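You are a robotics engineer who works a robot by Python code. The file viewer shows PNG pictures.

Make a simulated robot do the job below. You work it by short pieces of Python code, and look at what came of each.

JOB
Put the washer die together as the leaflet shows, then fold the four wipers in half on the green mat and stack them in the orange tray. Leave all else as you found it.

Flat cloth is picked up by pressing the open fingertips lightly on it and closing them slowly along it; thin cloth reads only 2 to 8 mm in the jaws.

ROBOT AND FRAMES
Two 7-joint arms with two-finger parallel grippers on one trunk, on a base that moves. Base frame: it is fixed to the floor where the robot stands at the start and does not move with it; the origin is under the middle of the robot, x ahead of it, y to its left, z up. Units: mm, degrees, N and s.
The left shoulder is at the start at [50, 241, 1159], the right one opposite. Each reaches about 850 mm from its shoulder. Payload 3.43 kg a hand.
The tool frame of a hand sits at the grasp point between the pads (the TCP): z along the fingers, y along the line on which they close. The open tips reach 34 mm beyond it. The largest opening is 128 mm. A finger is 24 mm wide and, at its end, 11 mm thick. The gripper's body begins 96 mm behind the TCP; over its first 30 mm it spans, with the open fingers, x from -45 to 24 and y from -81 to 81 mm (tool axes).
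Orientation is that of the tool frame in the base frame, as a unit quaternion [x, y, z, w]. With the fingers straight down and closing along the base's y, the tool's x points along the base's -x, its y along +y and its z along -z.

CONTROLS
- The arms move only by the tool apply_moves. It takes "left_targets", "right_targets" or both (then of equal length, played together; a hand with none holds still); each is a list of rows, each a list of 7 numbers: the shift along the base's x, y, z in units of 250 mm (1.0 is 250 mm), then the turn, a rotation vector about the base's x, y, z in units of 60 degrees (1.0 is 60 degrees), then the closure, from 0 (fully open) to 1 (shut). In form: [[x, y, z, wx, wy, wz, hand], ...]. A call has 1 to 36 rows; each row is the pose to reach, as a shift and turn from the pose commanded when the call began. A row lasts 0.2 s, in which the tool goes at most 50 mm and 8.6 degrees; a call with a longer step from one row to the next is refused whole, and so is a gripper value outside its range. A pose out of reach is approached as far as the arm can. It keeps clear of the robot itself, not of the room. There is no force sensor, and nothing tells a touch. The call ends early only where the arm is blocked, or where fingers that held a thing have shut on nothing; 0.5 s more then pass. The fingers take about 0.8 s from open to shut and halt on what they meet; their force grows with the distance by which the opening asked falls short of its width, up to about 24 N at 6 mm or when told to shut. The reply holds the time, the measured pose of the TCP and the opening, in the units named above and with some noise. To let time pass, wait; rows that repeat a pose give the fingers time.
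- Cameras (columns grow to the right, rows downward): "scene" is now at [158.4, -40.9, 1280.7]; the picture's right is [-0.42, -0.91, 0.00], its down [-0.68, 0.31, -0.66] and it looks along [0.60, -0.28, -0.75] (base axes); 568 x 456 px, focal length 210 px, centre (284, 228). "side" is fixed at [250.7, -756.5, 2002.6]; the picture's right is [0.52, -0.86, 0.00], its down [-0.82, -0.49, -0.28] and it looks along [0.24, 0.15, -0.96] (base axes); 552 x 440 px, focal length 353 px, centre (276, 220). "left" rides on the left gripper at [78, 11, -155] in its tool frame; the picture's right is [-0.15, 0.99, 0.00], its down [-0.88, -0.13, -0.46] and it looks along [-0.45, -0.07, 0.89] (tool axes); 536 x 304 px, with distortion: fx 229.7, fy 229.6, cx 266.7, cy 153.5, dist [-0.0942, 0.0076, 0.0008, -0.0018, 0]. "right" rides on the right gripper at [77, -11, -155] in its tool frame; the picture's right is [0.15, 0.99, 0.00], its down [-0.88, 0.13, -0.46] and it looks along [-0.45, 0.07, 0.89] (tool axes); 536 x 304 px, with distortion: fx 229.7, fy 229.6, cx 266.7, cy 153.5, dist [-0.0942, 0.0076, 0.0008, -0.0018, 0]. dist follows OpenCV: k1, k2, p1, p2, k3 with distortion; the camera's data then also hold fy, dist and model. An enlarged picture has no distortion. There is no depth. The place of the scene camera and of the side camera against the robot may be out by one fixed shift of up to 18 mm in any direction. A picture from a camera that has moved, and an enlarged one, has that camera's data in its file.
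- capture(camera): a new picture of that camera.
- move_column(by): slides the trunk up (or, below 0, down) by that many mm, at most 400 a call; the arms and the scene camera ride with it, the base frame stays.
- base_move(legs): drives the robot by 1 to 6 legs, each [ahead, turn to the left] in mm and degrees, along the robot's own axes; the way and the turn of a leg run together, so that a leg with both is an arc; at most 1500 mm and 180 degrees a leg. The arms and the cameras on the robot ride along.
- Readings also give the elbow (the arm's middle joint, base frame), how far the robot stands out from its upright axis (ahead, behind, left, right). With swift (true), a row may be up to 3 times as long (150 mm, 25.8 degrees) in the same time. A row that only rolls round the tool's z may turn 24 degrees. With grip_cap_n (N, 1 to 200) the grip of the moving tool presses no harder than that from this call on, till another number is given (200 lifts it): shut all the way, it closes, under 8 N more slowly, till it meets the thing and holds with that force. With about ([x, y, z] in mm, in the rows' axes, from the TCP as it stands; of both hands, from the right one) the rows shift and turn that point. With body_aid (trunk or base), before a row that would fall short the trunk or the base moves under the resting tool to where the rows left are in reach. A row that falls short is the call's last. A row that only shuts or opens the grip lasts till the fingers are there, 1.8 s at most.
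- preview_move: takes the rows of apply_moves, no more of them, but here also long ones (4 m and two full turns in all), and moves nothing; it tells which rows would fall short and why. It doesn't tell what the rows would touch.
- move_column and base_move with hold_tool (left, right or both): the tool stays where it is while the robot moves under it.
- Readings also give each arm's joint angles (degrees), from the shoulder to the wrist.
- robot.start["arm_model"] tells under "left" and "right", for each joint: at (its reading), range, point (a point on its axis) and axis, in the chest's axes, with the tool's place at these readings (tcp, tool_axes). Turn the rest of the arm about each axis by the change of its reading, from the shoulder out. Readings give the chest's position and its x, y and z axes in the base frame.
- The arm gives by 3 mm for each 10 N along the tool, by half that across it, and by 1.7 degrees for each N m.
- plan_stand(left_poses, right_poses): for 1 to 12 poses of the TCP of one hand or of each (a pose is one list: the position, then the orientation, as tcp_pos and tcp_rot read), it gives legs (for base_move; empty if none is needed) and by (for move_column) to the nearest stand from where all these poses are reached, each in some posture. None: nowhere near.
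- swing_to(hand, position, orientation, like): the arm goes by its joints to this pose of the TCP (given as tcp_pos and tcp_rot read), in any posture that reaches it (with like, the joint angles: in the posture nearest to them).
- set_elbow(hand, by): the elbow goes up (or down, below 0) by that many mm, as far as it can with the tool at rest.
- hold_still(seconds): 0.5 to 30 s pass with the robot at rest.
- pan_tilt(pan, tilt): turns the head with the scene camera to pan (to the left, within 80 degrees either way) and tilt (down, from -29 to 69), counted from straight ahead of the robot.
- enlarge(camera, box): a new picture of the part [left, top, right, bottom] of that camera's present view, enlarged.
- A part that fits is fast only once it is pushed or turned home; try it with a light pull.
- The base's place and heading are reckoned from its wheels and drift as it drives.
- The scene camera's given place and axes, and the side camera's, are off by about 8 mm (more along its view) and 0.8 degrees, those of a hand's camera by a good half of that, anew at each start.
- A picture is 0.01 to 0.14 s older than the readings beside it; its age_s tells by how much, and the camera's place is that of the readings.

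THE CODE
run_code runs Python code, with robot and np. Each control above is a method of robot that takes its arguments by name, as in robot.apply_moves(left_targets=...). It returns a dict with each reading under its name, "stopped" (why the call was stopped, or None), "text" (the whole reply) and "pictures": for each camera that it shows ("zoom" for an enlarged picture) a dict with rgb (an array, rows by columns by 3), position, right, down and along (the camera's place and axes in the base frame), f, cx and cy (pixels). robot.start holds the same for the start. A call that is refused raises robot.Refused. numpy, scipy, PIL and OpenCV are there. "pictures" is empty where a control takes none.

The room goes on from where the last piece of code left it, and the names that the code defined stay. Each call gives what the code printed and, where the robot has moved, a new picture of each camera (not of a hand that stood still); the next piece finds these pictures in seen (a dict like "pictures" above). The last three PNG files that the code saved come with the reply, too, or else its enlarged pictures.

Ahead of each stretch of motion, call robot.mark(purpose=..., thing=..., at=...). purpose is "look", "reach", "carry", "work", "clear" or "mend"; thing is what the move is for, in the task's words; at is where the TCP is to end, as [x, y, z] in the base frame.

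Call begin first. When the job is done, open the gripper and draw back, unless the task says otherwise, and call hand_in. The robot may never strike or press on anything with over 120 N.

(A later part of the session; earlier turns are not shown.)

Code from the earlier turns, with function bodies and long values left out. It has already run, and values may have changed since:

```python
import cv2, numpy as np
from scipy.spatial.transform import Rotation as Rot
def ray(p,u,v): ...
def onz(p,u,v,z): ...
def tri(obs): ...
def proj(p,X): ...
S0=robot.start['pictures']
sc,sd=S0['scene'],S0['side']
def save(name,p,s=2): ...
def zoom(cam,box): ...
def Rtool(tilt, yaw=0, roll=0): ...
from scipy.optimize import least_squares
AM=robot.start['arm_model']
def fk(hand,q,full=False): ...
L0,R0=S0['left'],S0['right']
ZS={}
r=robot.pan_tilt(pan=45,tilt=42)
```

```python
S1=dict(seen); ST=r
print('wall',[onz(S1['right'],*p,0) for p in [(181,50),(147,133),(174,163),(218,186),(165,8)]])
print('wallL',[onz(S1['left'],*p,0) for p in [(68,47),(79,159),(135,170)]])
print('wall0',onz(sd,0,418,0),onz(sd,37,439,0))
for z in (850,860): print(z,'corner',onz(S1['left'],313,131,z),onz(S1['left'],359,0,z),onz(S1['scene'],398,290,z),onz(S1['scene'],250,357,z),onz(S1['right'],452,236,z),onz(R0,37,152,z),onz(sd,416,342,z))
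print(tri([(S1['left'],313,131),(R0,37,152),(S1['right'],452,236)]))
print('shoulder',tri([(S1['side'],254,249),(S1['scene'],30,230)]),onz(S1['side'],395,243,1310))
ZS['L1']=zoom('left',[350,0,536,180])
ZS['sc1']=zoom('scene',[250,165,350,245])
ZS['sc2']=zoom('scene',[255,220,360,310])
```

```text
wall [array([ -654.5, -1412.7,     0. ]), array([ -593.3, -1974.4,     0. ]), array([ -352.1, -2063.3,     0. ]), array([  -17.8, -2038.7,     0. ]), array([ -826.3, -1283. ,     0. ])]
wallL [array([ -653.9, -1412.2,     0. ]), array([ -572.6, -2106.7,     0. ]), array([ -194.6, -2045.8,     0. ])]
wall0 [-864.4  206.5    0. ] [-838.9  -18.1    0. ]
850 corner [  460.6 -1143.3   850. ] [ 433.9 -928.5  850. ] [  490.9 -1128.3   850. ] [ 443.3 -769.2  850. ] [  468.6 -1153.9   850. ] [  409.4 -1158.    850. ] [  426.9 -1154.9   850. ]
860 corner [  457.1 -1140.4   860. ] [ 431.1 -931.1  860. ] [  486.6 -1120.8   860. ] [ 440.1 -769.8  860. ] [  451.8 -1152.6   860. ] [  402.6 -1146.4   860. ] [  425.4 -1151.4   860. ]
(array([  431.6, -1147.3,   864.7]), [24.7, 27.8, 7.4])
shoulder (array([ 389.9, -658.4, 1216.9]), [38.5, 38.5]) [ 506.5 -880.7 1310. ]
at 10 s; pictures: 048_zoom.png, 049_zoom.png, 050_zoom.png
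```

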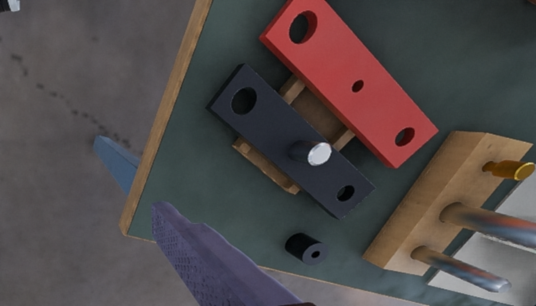

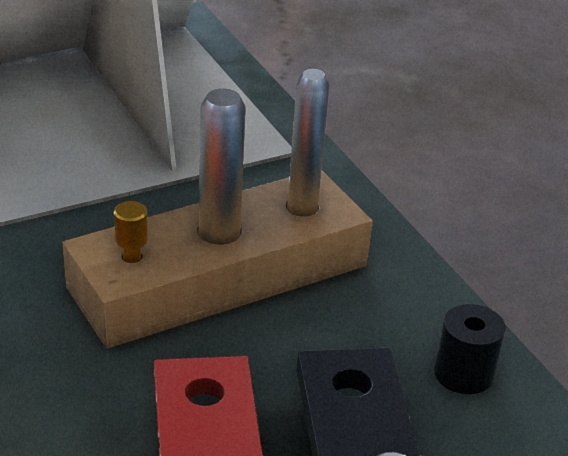

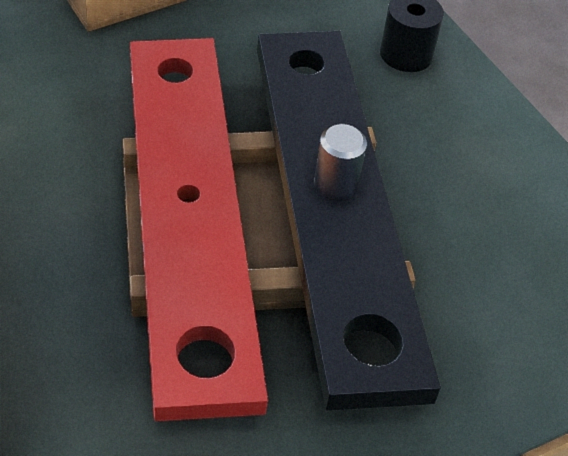

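```python
# bundle adjustment: world = start frame; every stand has its own planar drift
OBS=[]  # (pic,cam,stand,name,u,v,sigma_px)
def add(p,cam,stand,d,s=1.0):
    for k,(u,v) in d.items(): OBS.append((p,cam,stand,k,float(u),float(v),s))
m=lambda u,v,ox=0,oy=0:((u-ox)/1.5-0.17,(v-oy)/1.5-0.17)
add(ZS['plates'],'side',0,{'redS':m(440,776,0,660),'redC':m(298,929,0,660),'redB':m(152,1087,0,660),'blkS':m(586,903,0,660),'blkB':m(298,1223,0,660),'shank':m(469,1050,0,660),'cylT':m(787,962,0,660)},1.5)
add(ZS['rack'],'side',0,{'pinT':m(1106,226,828,0),'pBT':m(1317,235,828,0),'pST':m(1473,293,828,0),'rackFL':m(1023,153,828,0),'rackNR':m(1424,463,828,0)},1.5)
add(ZS['sc2'],'scene',1,{'redS':(175,69),'redC':(188,193),'redB':(205,351),'blkS':(307,61),'blkB':(373,339),'shank':(343,139),'cylT':(416,10)},1.5)
add(ZS['sc1'],'scene',1,{'redS':(205,391),'blkS':(352,381),'cylT':(474,323),'pinT':(130,210),'pBT':(223,97),'pST':(313,75),'rackFL':(63,241),'rackNR':(372,221)},1.5)
add(ZS['L1'],'left',1,{'redS':(404.5,136),'redC':(357.5,86),'redB':(303,27),'blkS':(346,192),'blkB':(243.5,101),'shank':(320,154),'cylT':(315.5,254),'pinT':(524,171),'tNR':(127,234)},1.5)
add(S0['side'],'side',0,{'t_NL':(25,154),'tNR':(415.5,341),'t_FL':(127,16.5),'c_y1':(78,143.5),'c_y2':(138,168.5),'c_y3':(171.5,112),'c_y4':(114,90),'c_b1':(148.5,173),'c_b2':(207.5,203),'c_b3':(243.5,146),'c_b4':(185.5,118.5),'b1T':(257,208),'b2T':(249,240),'sp2T':(282.5,264.5)},0.8)
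add(S0['scene'],'scene',0,{'t_NL':(12,448),'tNR':(511,162),'t_FL':(53,185.5),'c_y1':(123.5,316.5),'c_y2':(238.5,259.5),'c_y3':(204.5,200),'c_y4':(112,233),'c_b1':(255.5,250.5),'c_b2':(334,217),'c_b3':(290.5,172),'c_b4':(222.5,192.5),'b1T':(364,183),'b2T':(398,200),'sp2T':(440,183)},0.8)
add(S0['left'],'left',0,{'c_y1':(389,50.5),'c_y2':(242.5,91),'c_y3':(278.5,203),'c_b1':(219,97),'c_b2':(95.5,127.5),'b1T':(42,173),'b2T':(3,129)},0.8)
add(S0['right'],'right',0,{'tNR':(36,153),'c_y1':(504,209.5),'c_y2':(436,211),'c_b2':(339,207.5),'b2T':(270.5,191),'sp2T':(212.5,185.5)},0.8)
CAMS=['left','right','scene','side']
SIG={'left':(4,0.45),'right':(4,0.45),'scene':(12,0.8),'side':(12,0.8)}
CAL={c:np.zeros(6) for c in CAMS}; DR={0:np.zeros(3),1:np.array([-40,0,0.])}; PTS={}; TZ=[850.]
PIV={0:np.zeros(2),1:np.array([165.,-703.])}
def o2w(X,st,dr=None):
    d=DR[st] if dr is None else dr; R=Rot.from_euler('z',d[2],degrees=True).as_matrix(); c=np.r_[PIV[st],0]
    return (np.array(X,float)-c)@R.T+c+np.r_[d[:2],0]
def w2o(X,st,dr=None):
    d=DR[st] if dr is None else dr; R=Rot.from_euler('z',d[2],degrees=True).as_matrix(); c=np.r_[PIV[st],0]
    return (np.array(X,float)-c-np.r_[d[:2],0])@R+c
def cal(p,cam,c=None):
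    c=CAL[cam] if c is None else c
    A=np.array([p['right'],p['down'],p['along']],float).T
    U,_,Vt=np.linalg.svd(A);A=U@Vt
    B=A@Rot.from_rotvec(np.radians(c[3:])).as_matrix()
    q=dict(p);q['position']=np.array(p['position'])+A@c[:3];q['right'],q['down'],q['along']=B.T
    return q
def world(p,cam,st):
    q=cal(p,cam)
    if cam=='side': return q
    R=Rot.from_euler('z',DR[st][2],degrees=True).as_matrix()
    q['position']=o2w(q['position'],st)
    for k in('right','down','along'): q[k]=R@q[k]
    return q
EXTRA=[]
def bundle(verbose=True):
    names=sorted({o[3] for o in OBS}); sts=[s for s in DR if s!=0]
    for n in names:
        if n not in PTS:
            ob=[(world(o[0],o[1],o[2]),o[4],o[5]) for o in OBS if o[3]==n]
            PTS[n]=tri(ob)[0] if len(ob)>1 else onz(*ob[0],TZ[0])
    groups={}
    for o in OBS: groups.setdefault(id(o[0]),[]).append(o)
    x0=np.concatenate([CAL[c] for c in CAMS]+[DR[s] for s in sts]+[TZ]+[PTS[n] for n in names])
    def unpack(x):
        for i,c in enumerate(CAMS): CAL[c]=x[6*i:6*i+6].copy()
        k=24
        for s in sts: DR[s]=x[k:k+3].copy();k+=3
        TZ[0]=x[k];k+=1
        for n in names: PTS[n]=x[k:k+3].copy();k+=3
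    def res(x,det=False):
        unpack(x);out=[];D=[]
        for g in groups.values():
            q=world(*g[0][:3]);e=proj(q,[PTS[o[3]] for o in g])-np.array([o[4:6] for o in g])
            out.append((e/np.array([o[6] for o in g])[:,None]).ravel())
            if det: D+=[(o[1],o[2],o[3],ee,np.linalg.norm(ee)/o[6]) for o,ee in zip(g,e)]
        if det: return D
        for c in CAMS: out+=[CAL[c][:3]/SIG[c][0],CAL[c][3:]/SIG[c][1]]
        for s in sts: out.append(DR[s]/np.array([300,300,20]))
        out.append(np.array([(PTS[n][2]-TZ[0]-(1.5 if n[0]=='c' else 0))/1.0 for n in names if n[:2] in('t_','c_','tN')]))
        for f in EXTRA: out.append(np.atleast_1d(f()))
        return np.concatenate(out)
    s=least_squares(res,x0,loss='soft_l1',x_scale='jac',max_nfev=60);unpack(s.x)
    if verbose:
        print('cost',round(s.cost,1),'n',len(s.fun),'TZ',TZ)
        with np.printoptions(precision=2):
            for c in CAMS: print(c,CAL[c])
            for st in sts: print('drift',st,DR[st])
        for d in res(s.x,True):
            if d[4]>2.2: print('  big',d[:4])
    return s
s=bundle()
for n in sorted(PTS): print(n,PTS[n],w2o(PTS[n],1))
```

```text
cost 12.4 n 192 TZ [np.float64(845.5275244390184)]
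left [ 3.83  2.88  0.06 -0.2   0.01  0.44]
right [ 2.12 -0.25  0.56  0.12  0.2  -0.46]
scene [ 0.77  8.7  -6.03 -0.78  1.42  0.14]
side [ 5.83  7.36 -1.94 -0.23 -0.29  0.1 ]
drift 1 [-41.49  -9.69  -1.34]
b1T [ 527.8 -514.7  869.3] [ 564.6 -495.6  869.3]
b2T [ 421.2 -551.6  866.4] [ 458.9 -535.   866.4]
blkB [ 459.6 -978.1  875.9] [ 507.2 -960.4  875.9]
blkS [  629.4 -1019.6   878.5] [ 678.  -997.9  878.5]
c_b1 [ 445.5 -110.   847. ] [472.8 -92.9 847. ]
c_b2 [ 460.7 -357.4  847.1] [ 493.7 -339.9  847.1]
c_b3 [ 708.9 -343.1  847. ] [ 741.6 -319.8  847. ]
c_b4 [695.8 -96.1 847.1] [722.7 -73.2 847.1]
c_y1 [409.  180.1 847.1] [429.5 196.3 847.1]
c_y2 [440.7 -66.7 846.9] [467.  -49.7 846.9]
c_y3 [688.7 -37.4 847. ] [714.2 -14.7 847. ]
c_y4 [656.4 208.4 847.1] [676.1 230.3 847.1]
cylT [  647.9 -1096.7   881.7] [  698.3 -1074.7   881.7]
pBT [ 766.7 -995.8  965.9] [ 814.7 -970.9  965.9]
pST [  775.1 -1050.1   965.7] [  824.3 -1025.    965.7]
pinT [ 758.4 -941.3  910.3] [ 805.  -916.7  910.3]
rackFL [ 783.4 -907.8  878.6] [ 829.3 -882.6  878.6]
rackNR [  750.2 -1084.6   878.8] [  800.2 -1060.2   878.8]
redB [ 477.  -905.6  874.4] [ 523.  -887.6  874.4]
redC [ 562.5 -926.8  874.7] [ 608.9 -906.7  874.7]
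redS [ 647.3 -947.9  875.6] [ 694.1 -925.9  875.6]
shank [ 544.8 -998.5  909.8] [ 592.9 -978.8  909.8]
sp2T [ 403.1 -687.5  898.9] [ 443.9 -671.2  898.9]
tNR [  418.5 -1161.4   845.4] [  470.4 -1144.7   845.4]
t_FL [961.  385.6 845.5] [976.5 414.6 845.5]
t_NL [276.7 319.2 845.5] [294.  332.2 845.5]
at 10 s; pictures: none, as the robot has not moved
```

```python
from scipy.spatial.transform import Slerp
from scipy.interpolate import CubicSpline, PchipInterpolator
STAND=1
CL={'left':0.,'right':0.}
def pose(h,r=None):
    r=r or ST; return np.array(r[h+'_tcp_pos'],float),Rot.from_quat(r[h+'_tcp_rot'])
def wcl(w): return float(np.clip(1-w/128.,0,1))
def mkpath(P0,R0,c0,wps,v=42,w=7.5,n=None,ease=True,vend=None):
    # wps: [(pos,Rot,closure)]; smooth path through them -> absolute rows
    P=[np.array(P0,float)];Rs=[R0];C=[c0]
    for p,R,c in wps:
        P.append(P[-1] if p is None else np.array(p,float));Rs.append(Rs[-1] if R is None else R);C.append(C[-1] if c is None else c)
    P=np.array(P)
    seg=[max(np.linalg.norm(P[i+1]-P[i])/v,np.degrees((Rs[i+1]*Rs[i].inv()).magnitude())/w,0.05) for i in range(len(P)-1)]
    T=np.r_[0,np.cumsum(seg)]
    fP=PchipInterpolator(T,P) if len(T)>2 else (lambda t: P[0]+np.outer(np.array(t)/T[-1],P[1]-P[0]))
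    fR=Slerp(T,Rot.concatenate(Rs))
    tt=np.linspace(0,T[-1],600);tt[-1]=T[-1];PP=fP(tt);RR=fR(tt)
    ds=np.maximum(np.linalg.norm(np.diff(PP,axis=0),axis=1)/v,np.degrees((RR[1:]*RR[:-1].inv()).magnitude())/w)+1e-9
    S=np.r_[0,np.cumsum(ds)];Ltot=S[-1]
    if n is None: n=int(np.ceil(Ltot+(1.6 if ease else 0)))
    k=np.arange(n)+0.5
    wt=np.minimum(1,np.minimum((k+0.3)/1.9,(n-k+0.1)/2.0)) if ease else np.ones(n)
    s=np.cumsum(wt)/wt.sum()*Ltot
    t=np.clip(np.interp(s,S,tt),0,T[-1])
    return [(p,R,float(c)) for p,R,c in zip(fP(t),fR(t),np.interp(t,T,C))]
def torows(P0,R0,ab):
    rows=[];prev=np.zeros(3)
    for p,R,c in ab:
        rv=(R*R0.inv()).as_rotvec();a=np.linalg.norm(rv)
        if a>1e-6:
            alt=rv/a*(a-2*np.pi)
            if np.linalg.norm(alt-prev)<np.linalg.norm(rv-prev): rv=alt
        prev=rv
        rows.append([*map(float,(p-P0)/250),*map(float,np.degrees(rv)/60),float(np.clip(c,0,1))])
    return rows
CMD={}
def cmd(h):
    return CMD[h] if h in CMD else pose(h)
def brief(r,hs=('left',)):
    for h in hs: print(h,r[h+'_tcp_pos'],r[h+'_tcp_rot'],'w',r[h+'_width'],'q',r[h+'_joint angles'],'elb',r[h+'_elbow'])
    print('base',r['robot x, y, heading'],'chest',r['chest position'],'stopped',r['stopped'],'t',r['time_s'])
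    extra=[l for l in r['text'].split('\n') if not any(l.startswith(k) for k in ('time_s','left_','right_','trunk travel','robot x','stands out','chest ','head pan'))]
    if extra: print(extra)
def run(absrows,preview=False,quiet=False,**kw):
    global ST
    a={h+'_targets':torows(*cmd(h),ab) for h,ab in absrows.items()}
    if preview: 
        t=robot.preview_move(**a)['text'];print(len(list(absrows.values())[0]),'rows:',t);return t
    r=robot.apply_moves(**a,**kw);ST=r
    for h,ab in absrows.items():
        CL[h]=ab[-1][2]
        if r['stopped'] is None and np.linalg.norm(pose(h,r)[0]-ab[-1][0])<15: CMD[h]=(ab[-1][0],ab[-1][1])
        else: CMD.pop(h,None)
    if not quiet: brief(r,absrows.keys())
    return r
def go(h,wps,preview=False,v=42,w=7.5,hold=0,ease=True,**kw):
    ab=mkpath(*cmd(h),CL[h],wps,v,w,ease=ease); ab+=[ab[-1]]*hold
    return run({h:ab},preview,**kw)
def Rt(az,tilt=0,taz=None):
    # fingers down; az: azimuth toward which the hand camera looks (tool -x); then fingertips tilted by `tilt` toward azimuth taz
    taz=az if taz is None else taz
    ax=np.array([np.sin(np.radians(taz)),-np.cos(np.radians(taz)),0])
    return Rot.from_rotvec(ax*np.radians(tilt))*Rot.from_euler('z',az,degrees=True)*Rot.from_quat([0,1,0,0])
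# hand camera mount in tool frame
MOUNT={}
for h in('left','right'):
    P,R=pose(h,robot.start);p=S0[h];M=R.as_matrix().T
    MOUNT[h]={k:(M@(np.array(p[k])-P) if k=='position' else M@np.array(p[k])) for k in('position','right','down','along')}
def camat(h,P,R):
    q={k:v for k,v in S0[h].items() if k!='rgb'}
    for k in('right','down','along'): q[k]=R.apply(MOUNT[h][k])
    q['position']=P+R.apply(MOUNT[h]['position']);return cal(q,h)
wsd,wsc=world(S0['side'],'side',0),world(S0['scene'],'scene',0)
LT=[tri([(wsc,354,59.5),(wsd,360,109)])[0],tri([(wsc,429,49),(wsd,503,166)])[0]]
LB=[onz(wsd,358.5,122.5,848)]; LB.append(LB[0]+LT[1]-LT[0])
print('leaflet world',LT,LB)
LTo=[w2o(p,1) for p in LT];LBo=[w2o(p,1) for p in LB];print(LTo,LBo)
def shoulder(h,r=None):
    r=r or ST;return np.array(r['chest position'])+np.array(r['chest axes']).T@np.array([50,241.2 if h=='left' else -241.2,0])
sh=shoulder('left');print('shoulder',sh)
G=np.array([LTo[0]+a*(LTo[1]-LTo[0])+b*(LBo[0]-LTo[0]) for a in np.linspace(0,1,7) for b in np.linspace(0,1,5)])
nrm=np.cross(LTo[1]-LTo[0],LBo[0]-LTo[0]);nrm/=np.linalg.norm(nrm);print(nrm*10)
best=[]
for az in (187,202,217,232,247,277):
 for tilt in (0,10,20,30):
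  for taz in (7,-30,-60,-90):
   for wz in (1380,1420,1460):
    for wa in (0,-10,-20):
     hr=np.sqrt(595**2-(wz-sh[2])**2);W=np.array([sh[0]+hr*np.cos(np.radians(wa)),sh[1]+hr*np.sin(np.radians(wa)),wz])
     R=Rt(az,tilt,taz);P=W+R.apply([0,0,236])
     tips=[P+R.apply([0,y,34]) for y in(-75,75)]
     if min(t[2] for t in tips)<1150: continue
     q=camat('left',P,R);uv=proj(q,G);vis=(uv[:,0]>3)&(uv[:,0]<533)&(uv[:,1]>3)&(uv[:,1]<222-uv[:,0]*0.095)
     dd=q['position']-G;res=(dd@nrm)/np.sum(dd**2,1)*1380
     best.append((round(vis.mean(),2),round(res.min(),2),az,tilt,taz,wz,wa,P))
best.sort(key=lambda b:-(b[0]+0.4*b[1]))
for b in best[:12]: print(b)
```

```text
leaflet world [array([ 874. , -665. , 1113.7]), array([  910. , -1081.3,  1116.7])] [array([1007.4, -656.6,  848. ]), array([ 1043.4, -1072.9,   850.9])]
[array([ 914.2, -637.7, 1113.7]), array([  959.9, -1053.1,  1116.7])] [array([1047.4, -626.2,  848. ]), array([ 1093.1, -1041.5,   850.9])]
shoulder [ 398.7 -631.4 1158.9]
[8.9 1.  4.5]
(np.float64(1.0), np.float64(0.73), 187, 20, 7, 1420, -20, array([ 981.2, -804.5, 1198.2]))
(np.float64(1.0), np.float64(0.72), 187, 20, -30, 1420, -20, array([ 971. , -854.6, 1198.2]))
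(np.float64(1.0), np.float64(0.69), 187, 10, 7, 1420, -20, array([ 941.7, -809.3, 1187.6]))
(np.float64(1.0), np.float64(0.67), 187, 30, -60, 1460, -10, array([ 963. , -822.7, 1255.6]))
(np.float64(1.0), np.float64(0.67), 202, 10, 7, 1420, -20, array([ 941.7, -809.3, 1187.6]))
(np.float64(1.0), np.float64(0.66), 187, 20, 7, 1460, -10, array([ 984.2, -710.7, 1238.2]))
(np.float64(1.0), np.float64(0.66), 187, 20, -30, 1460, -10, array([ 973.9, -760.9, 1238.2]))
(np.float64(1.0), np.float64(0.66), 202, 30, -60, 1460, -10, array([ 963. , -822.7, 1255.6]))
(np.float64(1.0), np.float64(0.65), 187, 20, -60, 1460, -10, array([ 944.4, -790.4, 1238.2]))
(np.float64(1.0), np.float64(0.65), 202, 20, -30, 1460, -10, array([ 973.9, -760.9, 1238.2]))
(np.float64(0.97), np.float64(0.72), 187, 10, 7, 1420, -10, array([ 965.9, -719.3, 1187.6]))
(np.float64(1.0), np.float64(0.64), 187, 10, 7, 1460, -10, array([ 944.7, -715.5, 1227.6]))
at 10 s; pictures: none, as the robot has not moved
```

```python
for az in (202,217,232,247,277):
    for b in [b for b in best if b[2]==az][:2]: print(b)
P0,R0_=cmd('left')
for az,tilt,taz,P in [(217,15,0,[965,-760,1235]),(202,15,0,[965,-790,1210]),(190,20,0,[980,-800,1205])]:
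    R=Rt(az,tilt,taz);q=camat('left',np.array(P,float),R);print(proj(q,[LTo[0],LTo[1],LBo[0],LBo[1]]).ravel(),np.linalg.norm(np.array(P)-R.apply([0,0,236])-sh))
    go('left',[([640,-1000,1150],Rt(-85),0),([830,-880,1215],Rt(-125,8,0),0),(P,R,0)],preview=True)
```

```text
(np.float64(1.0), np.float64(0.67), 202, 10, 7, 1420, -20, array([ 941.7, -809.3, 1187.6]))
(np.float64(1.0), np.float64(0.66), 202, 30, -60, 1460, -10, array([ 963. , -822.7, 1255.6]))
(np.float64(1.0), np.float64(0.59), 217, 20, -30, 1460, -20, array([ 950.8, -847.3, 1238.2]))
(np.float64(1.0), np.float64(0.59), 217, 30, -60, 1460, 0, array([ 970.8, -733.6, 1255.6]))
(np.float64(0.94), np.float64(0.58), 232, 20, -30, 1460, -10, array([ 973.9, -760.9, 1238.2]))
(np.float64(0.94), np.float64(0.56), 232, 30, -60, 1460, 0, array([ 970.8, -733.6, 1255.6]))
(np.float64(0.89), np.float64(0.57), 247, 30, -30, 1460, -10, array([1006.2, -779.5, 1255.6]))
(np.float64(0.89), np.float64(0.53), 247, 20, -30, 1460, -10, array([ 973.9, -760.9, 1238.2]))
(np.float64(0.83), np.float64(0.43), 277, 30, -30, 1460, 0, array([1014. , -690.4, 1255.6]))
(np.float64(0.83), np.float64(0.4), 277, 20, -30, 1460, 0, array([ 981.7, -671.8, 1238.2]))
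[143.9 120.4 413.7 212.  207.9  53.1 364.8 118.5] 603.5536099171647
19 rows: every row is in reach
[123.7 147.  445.9 177.8 190.6  64.5 371.7  87.8] 598.5927785179421
20 rows: every row is in reach
[129.3 191.5 463.1 160.6 188.3 101.1 369.4  85.2] 592.2847882178193
21 rows: every row is in reach
at 10 s; pictures: scene, side
```

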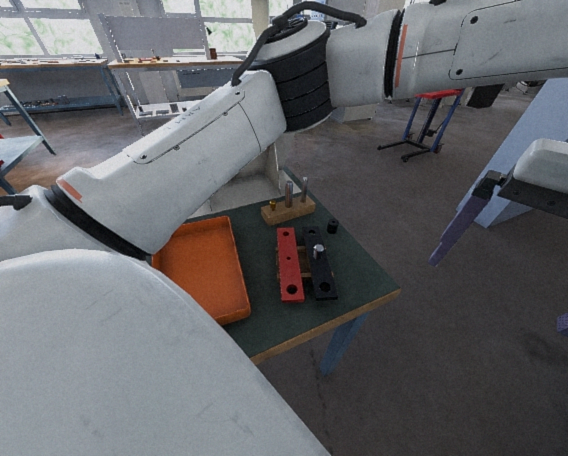

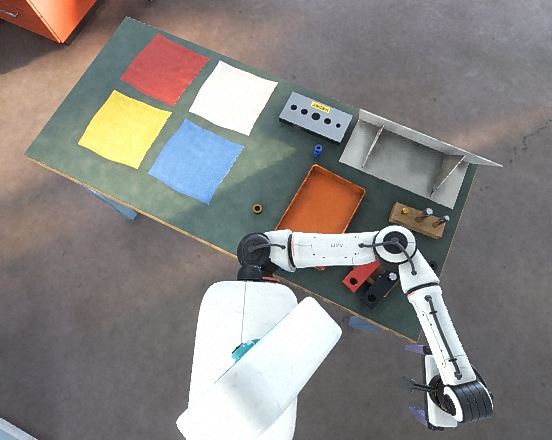

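```python
robot.mark(purpose='look',thing='leaflet',at=[965,-790,1212])
r=go('left',[([640,-1000,1155],Rt(-92),0),([830,-880,1205],Rt(-130,8,0),0),([965,-790,1212],Rt(202,15,0),0)])
V={}
V['peek']=r['pictures']['left']
V['peek_z']=[zoom('left',b) for b in ([110,50,290,190],[250,50,460,190])]
```

```text
left [965.3, -789.4, 1211.7] [0.973, 0.19, 0.129, 0.026] w 128.0 q [134.4, 50.8, -116.8, 30.3, 86.7, -104.9, -126.4] elb [675.0, -654.0, 1299.0]
base [165.0, -703.2, -60.2] chest [164.2, -707.1, 1158.9] stopped None t 14.2
["left joints allow a turn about the tool's z of: [40.0, -300.0]"]
Traceback (most recent call last):
  File "code14", line 5, in <module>
    V['peek']=r['pictures']['left']
              ~~~~~~~~~~~~~^^^^^^^^
KeyError: 'left'
at 14 s; pictures: scene, left, side
```

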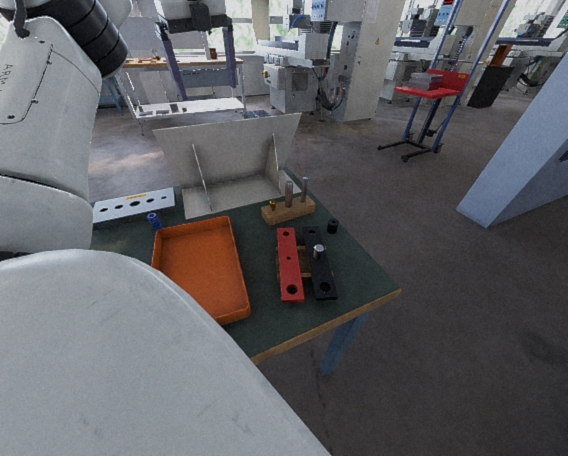

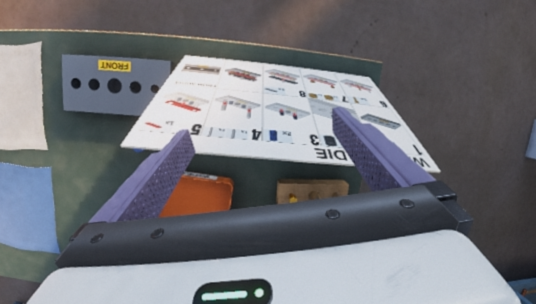

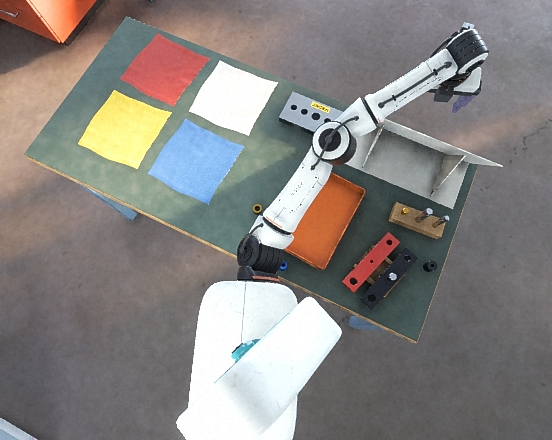

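```python
V['peek']=seen['left']
def tiles(cam,box,tw=89,th=50,ov=6):
    out=[]
    xs=np.linspace(box[0],box[2]-tw,int(np.ceil((box[2]-box[0]-tw)/(tw-ov)))+1);ys=np.linspace(box[1],box[3]-th,int(np.ceil((box[3]-box[1]-th)/(th-ov)))+1)
    for y in ys:
        for x in xs: out.append(zoom(cam,[x,y,x+tw,y+th]))
    return out
V['peek_t']=tiles('left',[115,48,450,180])
def rectify(pics,O,ex,ey,W,H,s,cam='left',calf=True):
    u,v=np.meshgrid(np.arange(int(W*s))/s,np.arange(int(H*s))/s)
    X=(O+u[...,None]*ex+v[...,None]*ey).reshape(-1,3)
    acc=np.zeros(u.shape+(3,));wt=np.zeros(u.shape)
    for p in pics:
        q=cal(p,cam) if calf else p
        uv=proj(q,X).reshape(u.shape+(2,)).astype(np.float32);h,w=p['rgb'].shape[:2]
        im=cv2.remap(np.ascontiguousarray(p['rgb']),uv[...,0],uv[...,1],cv2.INTER_CUBIC)
        k=np.clip(np.minimum(np.minimum(uv[...,0]-2,w-3-uv[...,0]),np.minimum(uv[...,1]-2,h-3-uv[...,1])),0,None)**2
        acc+=im*k[...,None];wt+=k
    return (acc/np.maximum(wt,1e-9)[...,None]).clip(0,255).astype(np.uint8)
ex=(LTo[0]-LTo[1]);ex/=np.linalg.norm(ex);ey=LBo[0]-LTo[0];ey-=ex*(ey@ex);ey/=np.linalg.norm(ey)
im=rectify(V['peek_t'],LTo[1]-25*ex-35*ey,ex,ey,470,370,3.4)
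save('a.png',im,1)
print(len(V['peek_t']),V['peek_t'][0]['f'],V['peek_t'][0].keys())
```

```text
12 1243.3 dict_keys(['position', 'right', 'down', 'along', 'f', 'cx', 'cy', 'age_s', 'rgb'])
at 14 s; pictures: a.png
```

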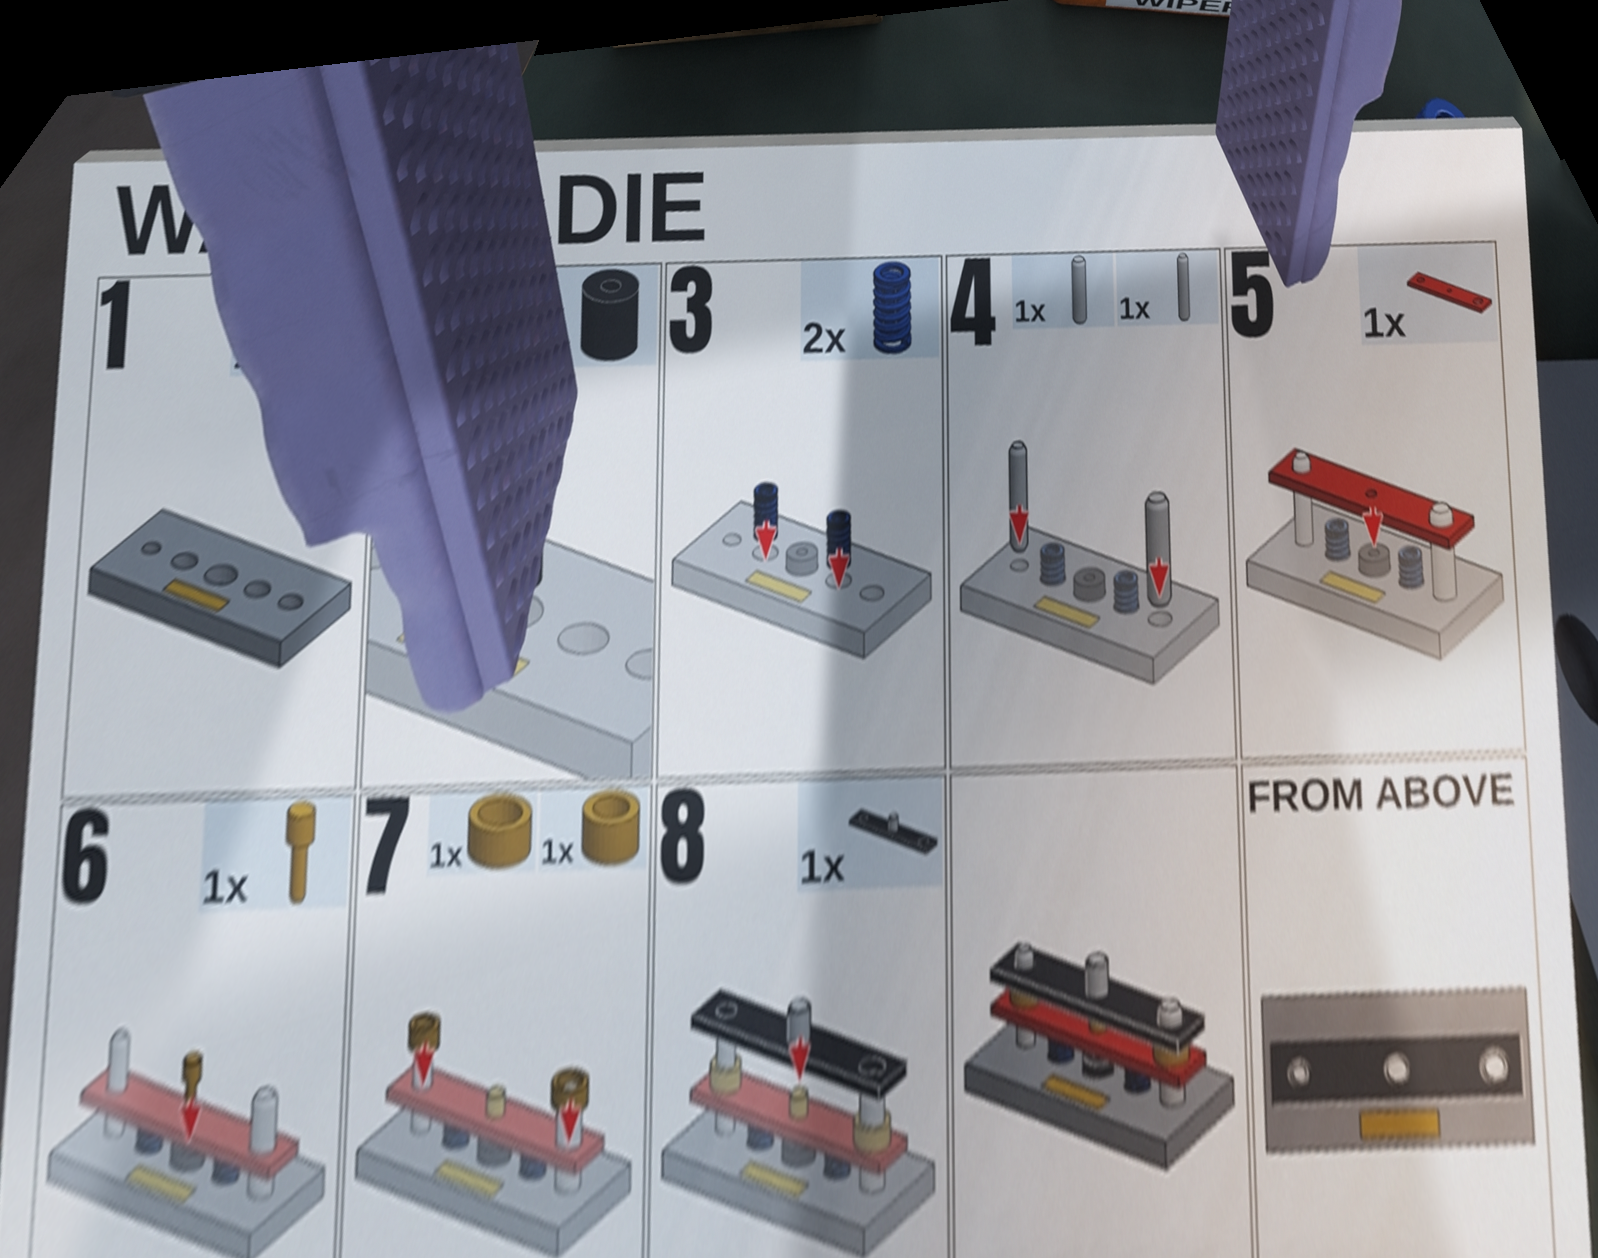

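```python
im=rectify(V['peek_t'],LTo[1]-45*ex+180*ey,ex,ey,490,240,3.2)
save('a.png',im,1)
V['pk_die']=zoom('left',[55,48,180,122])
V['pk_rack']=zoom('left',[262,165,362,222])
V['pk_tray']=zoom('left',[140,160,250,222])
V['sc_die']=zoom('scene',[88,175,183,250])
save('b.png',np.vstack([np.hstack([V['pk_die']['rgb'][:300],V['pk_rack']['rgb'][:300]])]),1.5)
save('c.png',V['sc_die'],2)
```

```text
at 14 s; pictures: a.png, b.png, c.png
```

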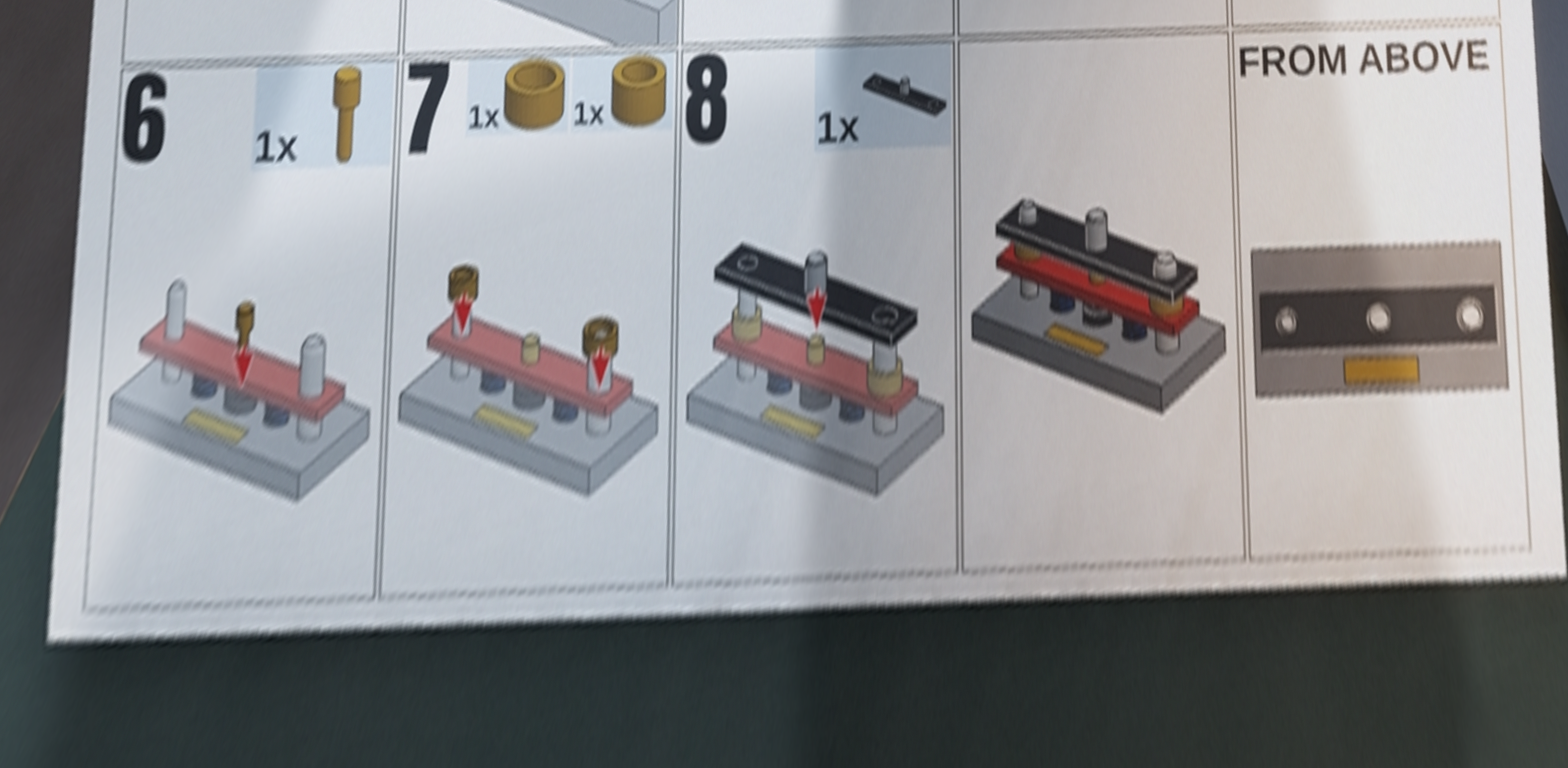

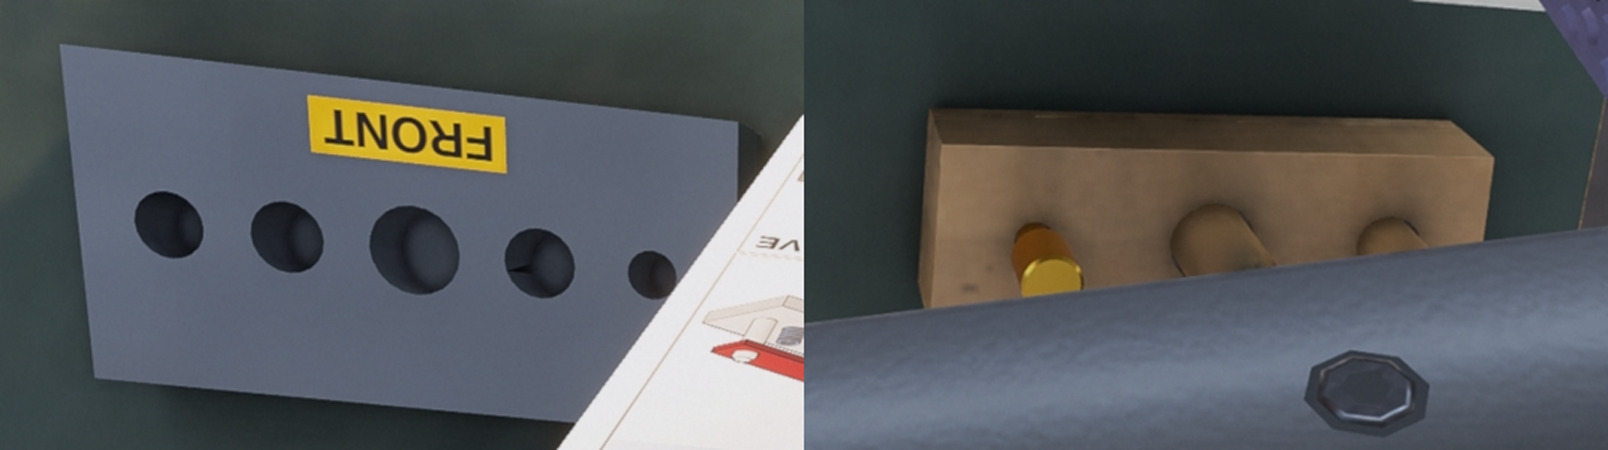

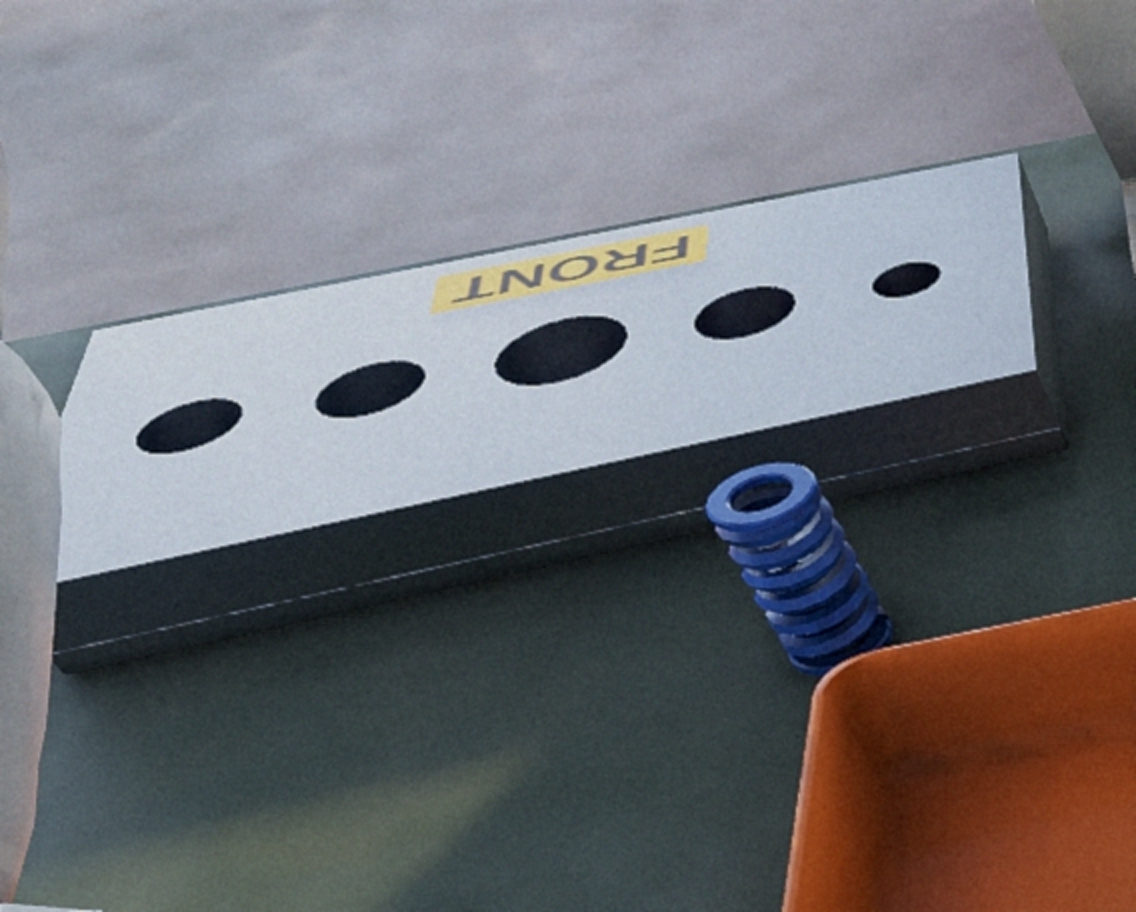

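```python
from scipy.ndimage import map_coordinates, gaussian_filter, gaussian_filter1d
DBG=[]
def circfit(q,C,r,band=2.0,arc=None,it=3,sign=0,dbg=True,fixr=False,sm=0.8):
    # q calibrated picture; horizontal circle near C with radius r -> centre (at C's z), radius, rms, n
    im=gaussian_filter(q['rgb'].astype(float),(sm,sm,0));C=np.array(C,float);h,w=im.shape[:2]
    th=np.radians(np.arange(0,360,4.) if arc is None else np.concatenate([np.arange(a,b,3.) for a,b in arc]))
    for k in range(it):
        b=band if k==0 else max(band/2**k,0.7)
        rr=r+np.linspace(-b,b,61);U=np.stack([np.cos(th),np.sin(th),0*th],1)
        X=C+U[:,None,:]*rr[None,:,None];uv=proj(q,X.reshape(-1,3))
        ok=((uv[:,0]>1)&(uv[:,0]<w-2)&(uv[:,1]>1)&(uv[:,1]<h-2)).reshape(len(th),-1).all(1)
        pr=np.stack([map_coordinates(im[...,c],[uv[:,1],uv[:,0]],order=3,mode='nearest').reshape(len(th),-1) for c in range(3)],-1)
        g=np.gradient(gaussian_filter1d(pr,1.5,axis=1),axis=1)
        g=np.linalg.norm(g,axis=2) if sign==0 else sign*g.sum(2)
        j=g.argmax(1);st=g.max(1);ok&=(j>1)&(j<59);ok&=st>0.25*np.median(st[ok]) if ok.any() else ok
        E=(C+U*rr[j][:,None])[ok]
        if len(E)<6: return C,r,99,0
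        f=lambda x:np.hypot(E[:,0]-x[0],E[:,1]-x[1])-(r if fixr else x[2])
        s=least_squares(f,[C[0],C[1],r],loss='cauchy',f_scale=0.2);C=np.r_[s.x[:2],C[2]];r=r if fixr else s.x[2]
    e=f(s.x);inl=np.abs(e)<0.5
    if dbg: DBG.append((q,proj(q,E),proj(q,C+r*np.stack([np.cos(np.linspace(0,6.3,60)),np.sin(np.linspace(0,6.3,60)),np.zeros(60)],1))))
    return C,r,float(np.sqrt(np.mean(e[inl]**2))) if inl.any() else 99,int(inl.sum())
def showdbg(name='dbg.png',size=260,cols=5):
    ims=[]
    for q,E,Cc in DBG:
        lo=Cc.min(0);hi=Cc.max(0);c=(lo+hi)/2;half=max(hi-lo)*0.75+4;s=size/(2*half)
        M=np.array([[s,0,size/2-s*c[0]],[0,s,size/2-s*c[1]]]);im=cv2.warpAffine(np.ascontiguousarray(q['rgb']),M,(size,size),flags=cv2.INTER_CUBIC)
        im=(255*(im/255.)**0.7).astype(np.uint8)
        for p in Cc[::2]: cv2.circle(im,tuple(np.round(M@np.r_[p,1]).astype(int).tolist()),1,(0,255,0),-1)
        ims.append(im)
    while len(ims)%cols: ims.append(np.zeros((size,size,3),np.uint8))
    save(name,np.vstack([np.hstack(ims[i:i+cols]) for i in range(0,len(ims),cols)]),1);DBG.clear()
def addcirc(p,cam,st,name,uv,z,r,s=0.7,**kw):
    q=world(p,cam,st);C,rr,rms,n=circfit(q,onz(q,*uv,z),r,**kw);u=proj(q,C)[0]
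    OBS[:]=[o for o in OBS if not(o[0] is p and o[3]==name)]
    add(p,cam,st,{name:u},s);print(name,cam,C,'D %.2f rms %.2f n %d'%(2*rr,rms,n))
HN=['hB','hL','hC','hR','hS'];HR=[12,12.7,16.5,12.7,9]
for n,r_,a,b,c in zip(HN,HR,[(216,262),(309,300),(412,343),(516,385),(612,424)],[(169,225),(287,237),(414,250),(539,263),(652,275)],[(189,426),(370,389),(561,350),(745,312),(906,279)]):
    addcirc(ZS['die'],'side',0,n,m(*a),876,r_);addcirc(V['pk_die'],'left',1,n,m(*b),876,r_);addcirc(V['sc_die'],'scene',1,n,(c[0]/2,c[1]/2),876,r_)
add(ZS['die'],'side',0,{'dFL':m(206,121),'dFR':m(741,337),'dNR':m(629,575),'dNL':m(83,349),'sp1T':m(436,621)},1.2)
add(V['pk_die'],'left',1,{'dFL':m(60,44),'dFR':m(738,122),'dNL':m(95,377)},1.2)
add(V['sc_die'],'scene',1,{'dFL':(46,165),'dFR':(508.5,76.5),'dNR':(517.5,185),'sp1T':(381,246)},1.2)
add(V['pk_rack'],'left',1,{'rackFL':m(942,144,804,0),'pinT':m(1051,279,804,0)},1.5)
showdbg(cols=3)
s=bundle()
for n in HN+['dFL','dFR','dNR','dNL','sp1T','cylT','pinT','pBT','pST']: print(n,PTS[n],w2o(PTS[n],1))
```

```text
hB side [ 923.5 -427.3  876. ] D 24.00 rms 0.06 n 90
hB left [ 924.9 -423.5  876. ] D 23.96 rms 0.05 n 90
hB scene [ 915.3 -434.4  876. ] D 23.13 rms 0.15 n 89
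hL side [ 927.6 -469.   876. ] D 25.81 rms 0.06 n 90
hL left [ 929.1 -465.2  876. ] D 25.79 rms 0.05 n 90
hL scene [ 919.8 -475.2  876. ] D 24.94 rms 0.17 n 90
hC side [ 932.1 -514.8  876. ] D 32.57 rms 0.07 n 90
hC left [ 933.7 -510.9  876. ] D 32.53 rms 0.06 n 90
hC scene [ 924.7 -520.   876. ] D 31.60 rms 0.17 n 90
hR side [ 936.6 -560.5  876. ] D 25.82 rms 0.07 n 90
hR left [ 938.3 -556.5  876. ] D 25.80 rms 0.04 n 90
hR scene [ 929.7 -564.9  876. ] D 24.99 rms 0.17 n 90
hS side [ 940.7 -602.2  876. ] D 18.02 rms 0.05 n 90
hS left [ 942.5 -598.2  876. ] D 18.12 rms 0.12 n 84
hS scene [ 934.2 -605.9  876. ] D 17.36 rms 0.12 n 90
cost 16.5 n 250 TZ [np.float64(847.3920655696465)]
left [ 4.83  1.54 -0.44 -0.45  0.17  0.38]
right [ 3.82  1.13  1.93 -0.03  0.31 -0.62]
scene [ 2.74  6.51 -7.55 -0.87  1.04  0.09]
side [ 5.21  4.72  0.77 -0.17 -0.38 -0.06]
drift 1 [-39.49  -4.84  -1.45]
hB [ 926.5 -421.3  873.2] [ 958.5 -396.3  873.2]
hL [ 930.7 -463.1  873.3] [ 963.7 -438.   873.3]
hC [ 935.2 -508.8  873.4] [ 969.4 -483.6  873.4]
hR [ 939.8 -554.6  873.6] [ 975.1 -529.2  873.6]
hS [ 944.  -596.4  873.7] [ 980.4 -570.9  873.7]
dFL [ 982.7 -383.7  873.2] [1013.8 -357.3  873.2]
dFR [1006.6 -622.3  873.4] [1043.7 -595.2  873.4]
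dNR [ 888.2 -634.   872.9] [ 925.6 -610.   872.9]
dNL [ 863.8 -395.7  873.4] [ 895.2 -372.3  873.4]
sp1T [ 819.5 -582.4  895.6] [ 855.6 -560.   895.6]
cylT [  651.  -1091.3   882.4] [  700.  -1073.1   882.4]
pinT [ 761.4 -935.7  911. ] [ 806.5 -914.7  911. ]
pBT [ 768.7 -989.9  967.6] [ 815.1 -968.7  967.6]
pST [  777.3 -1044.1   967.1] [  825.1 -1022.7   967.1]
at 14 s; pictures: dbg.png
```

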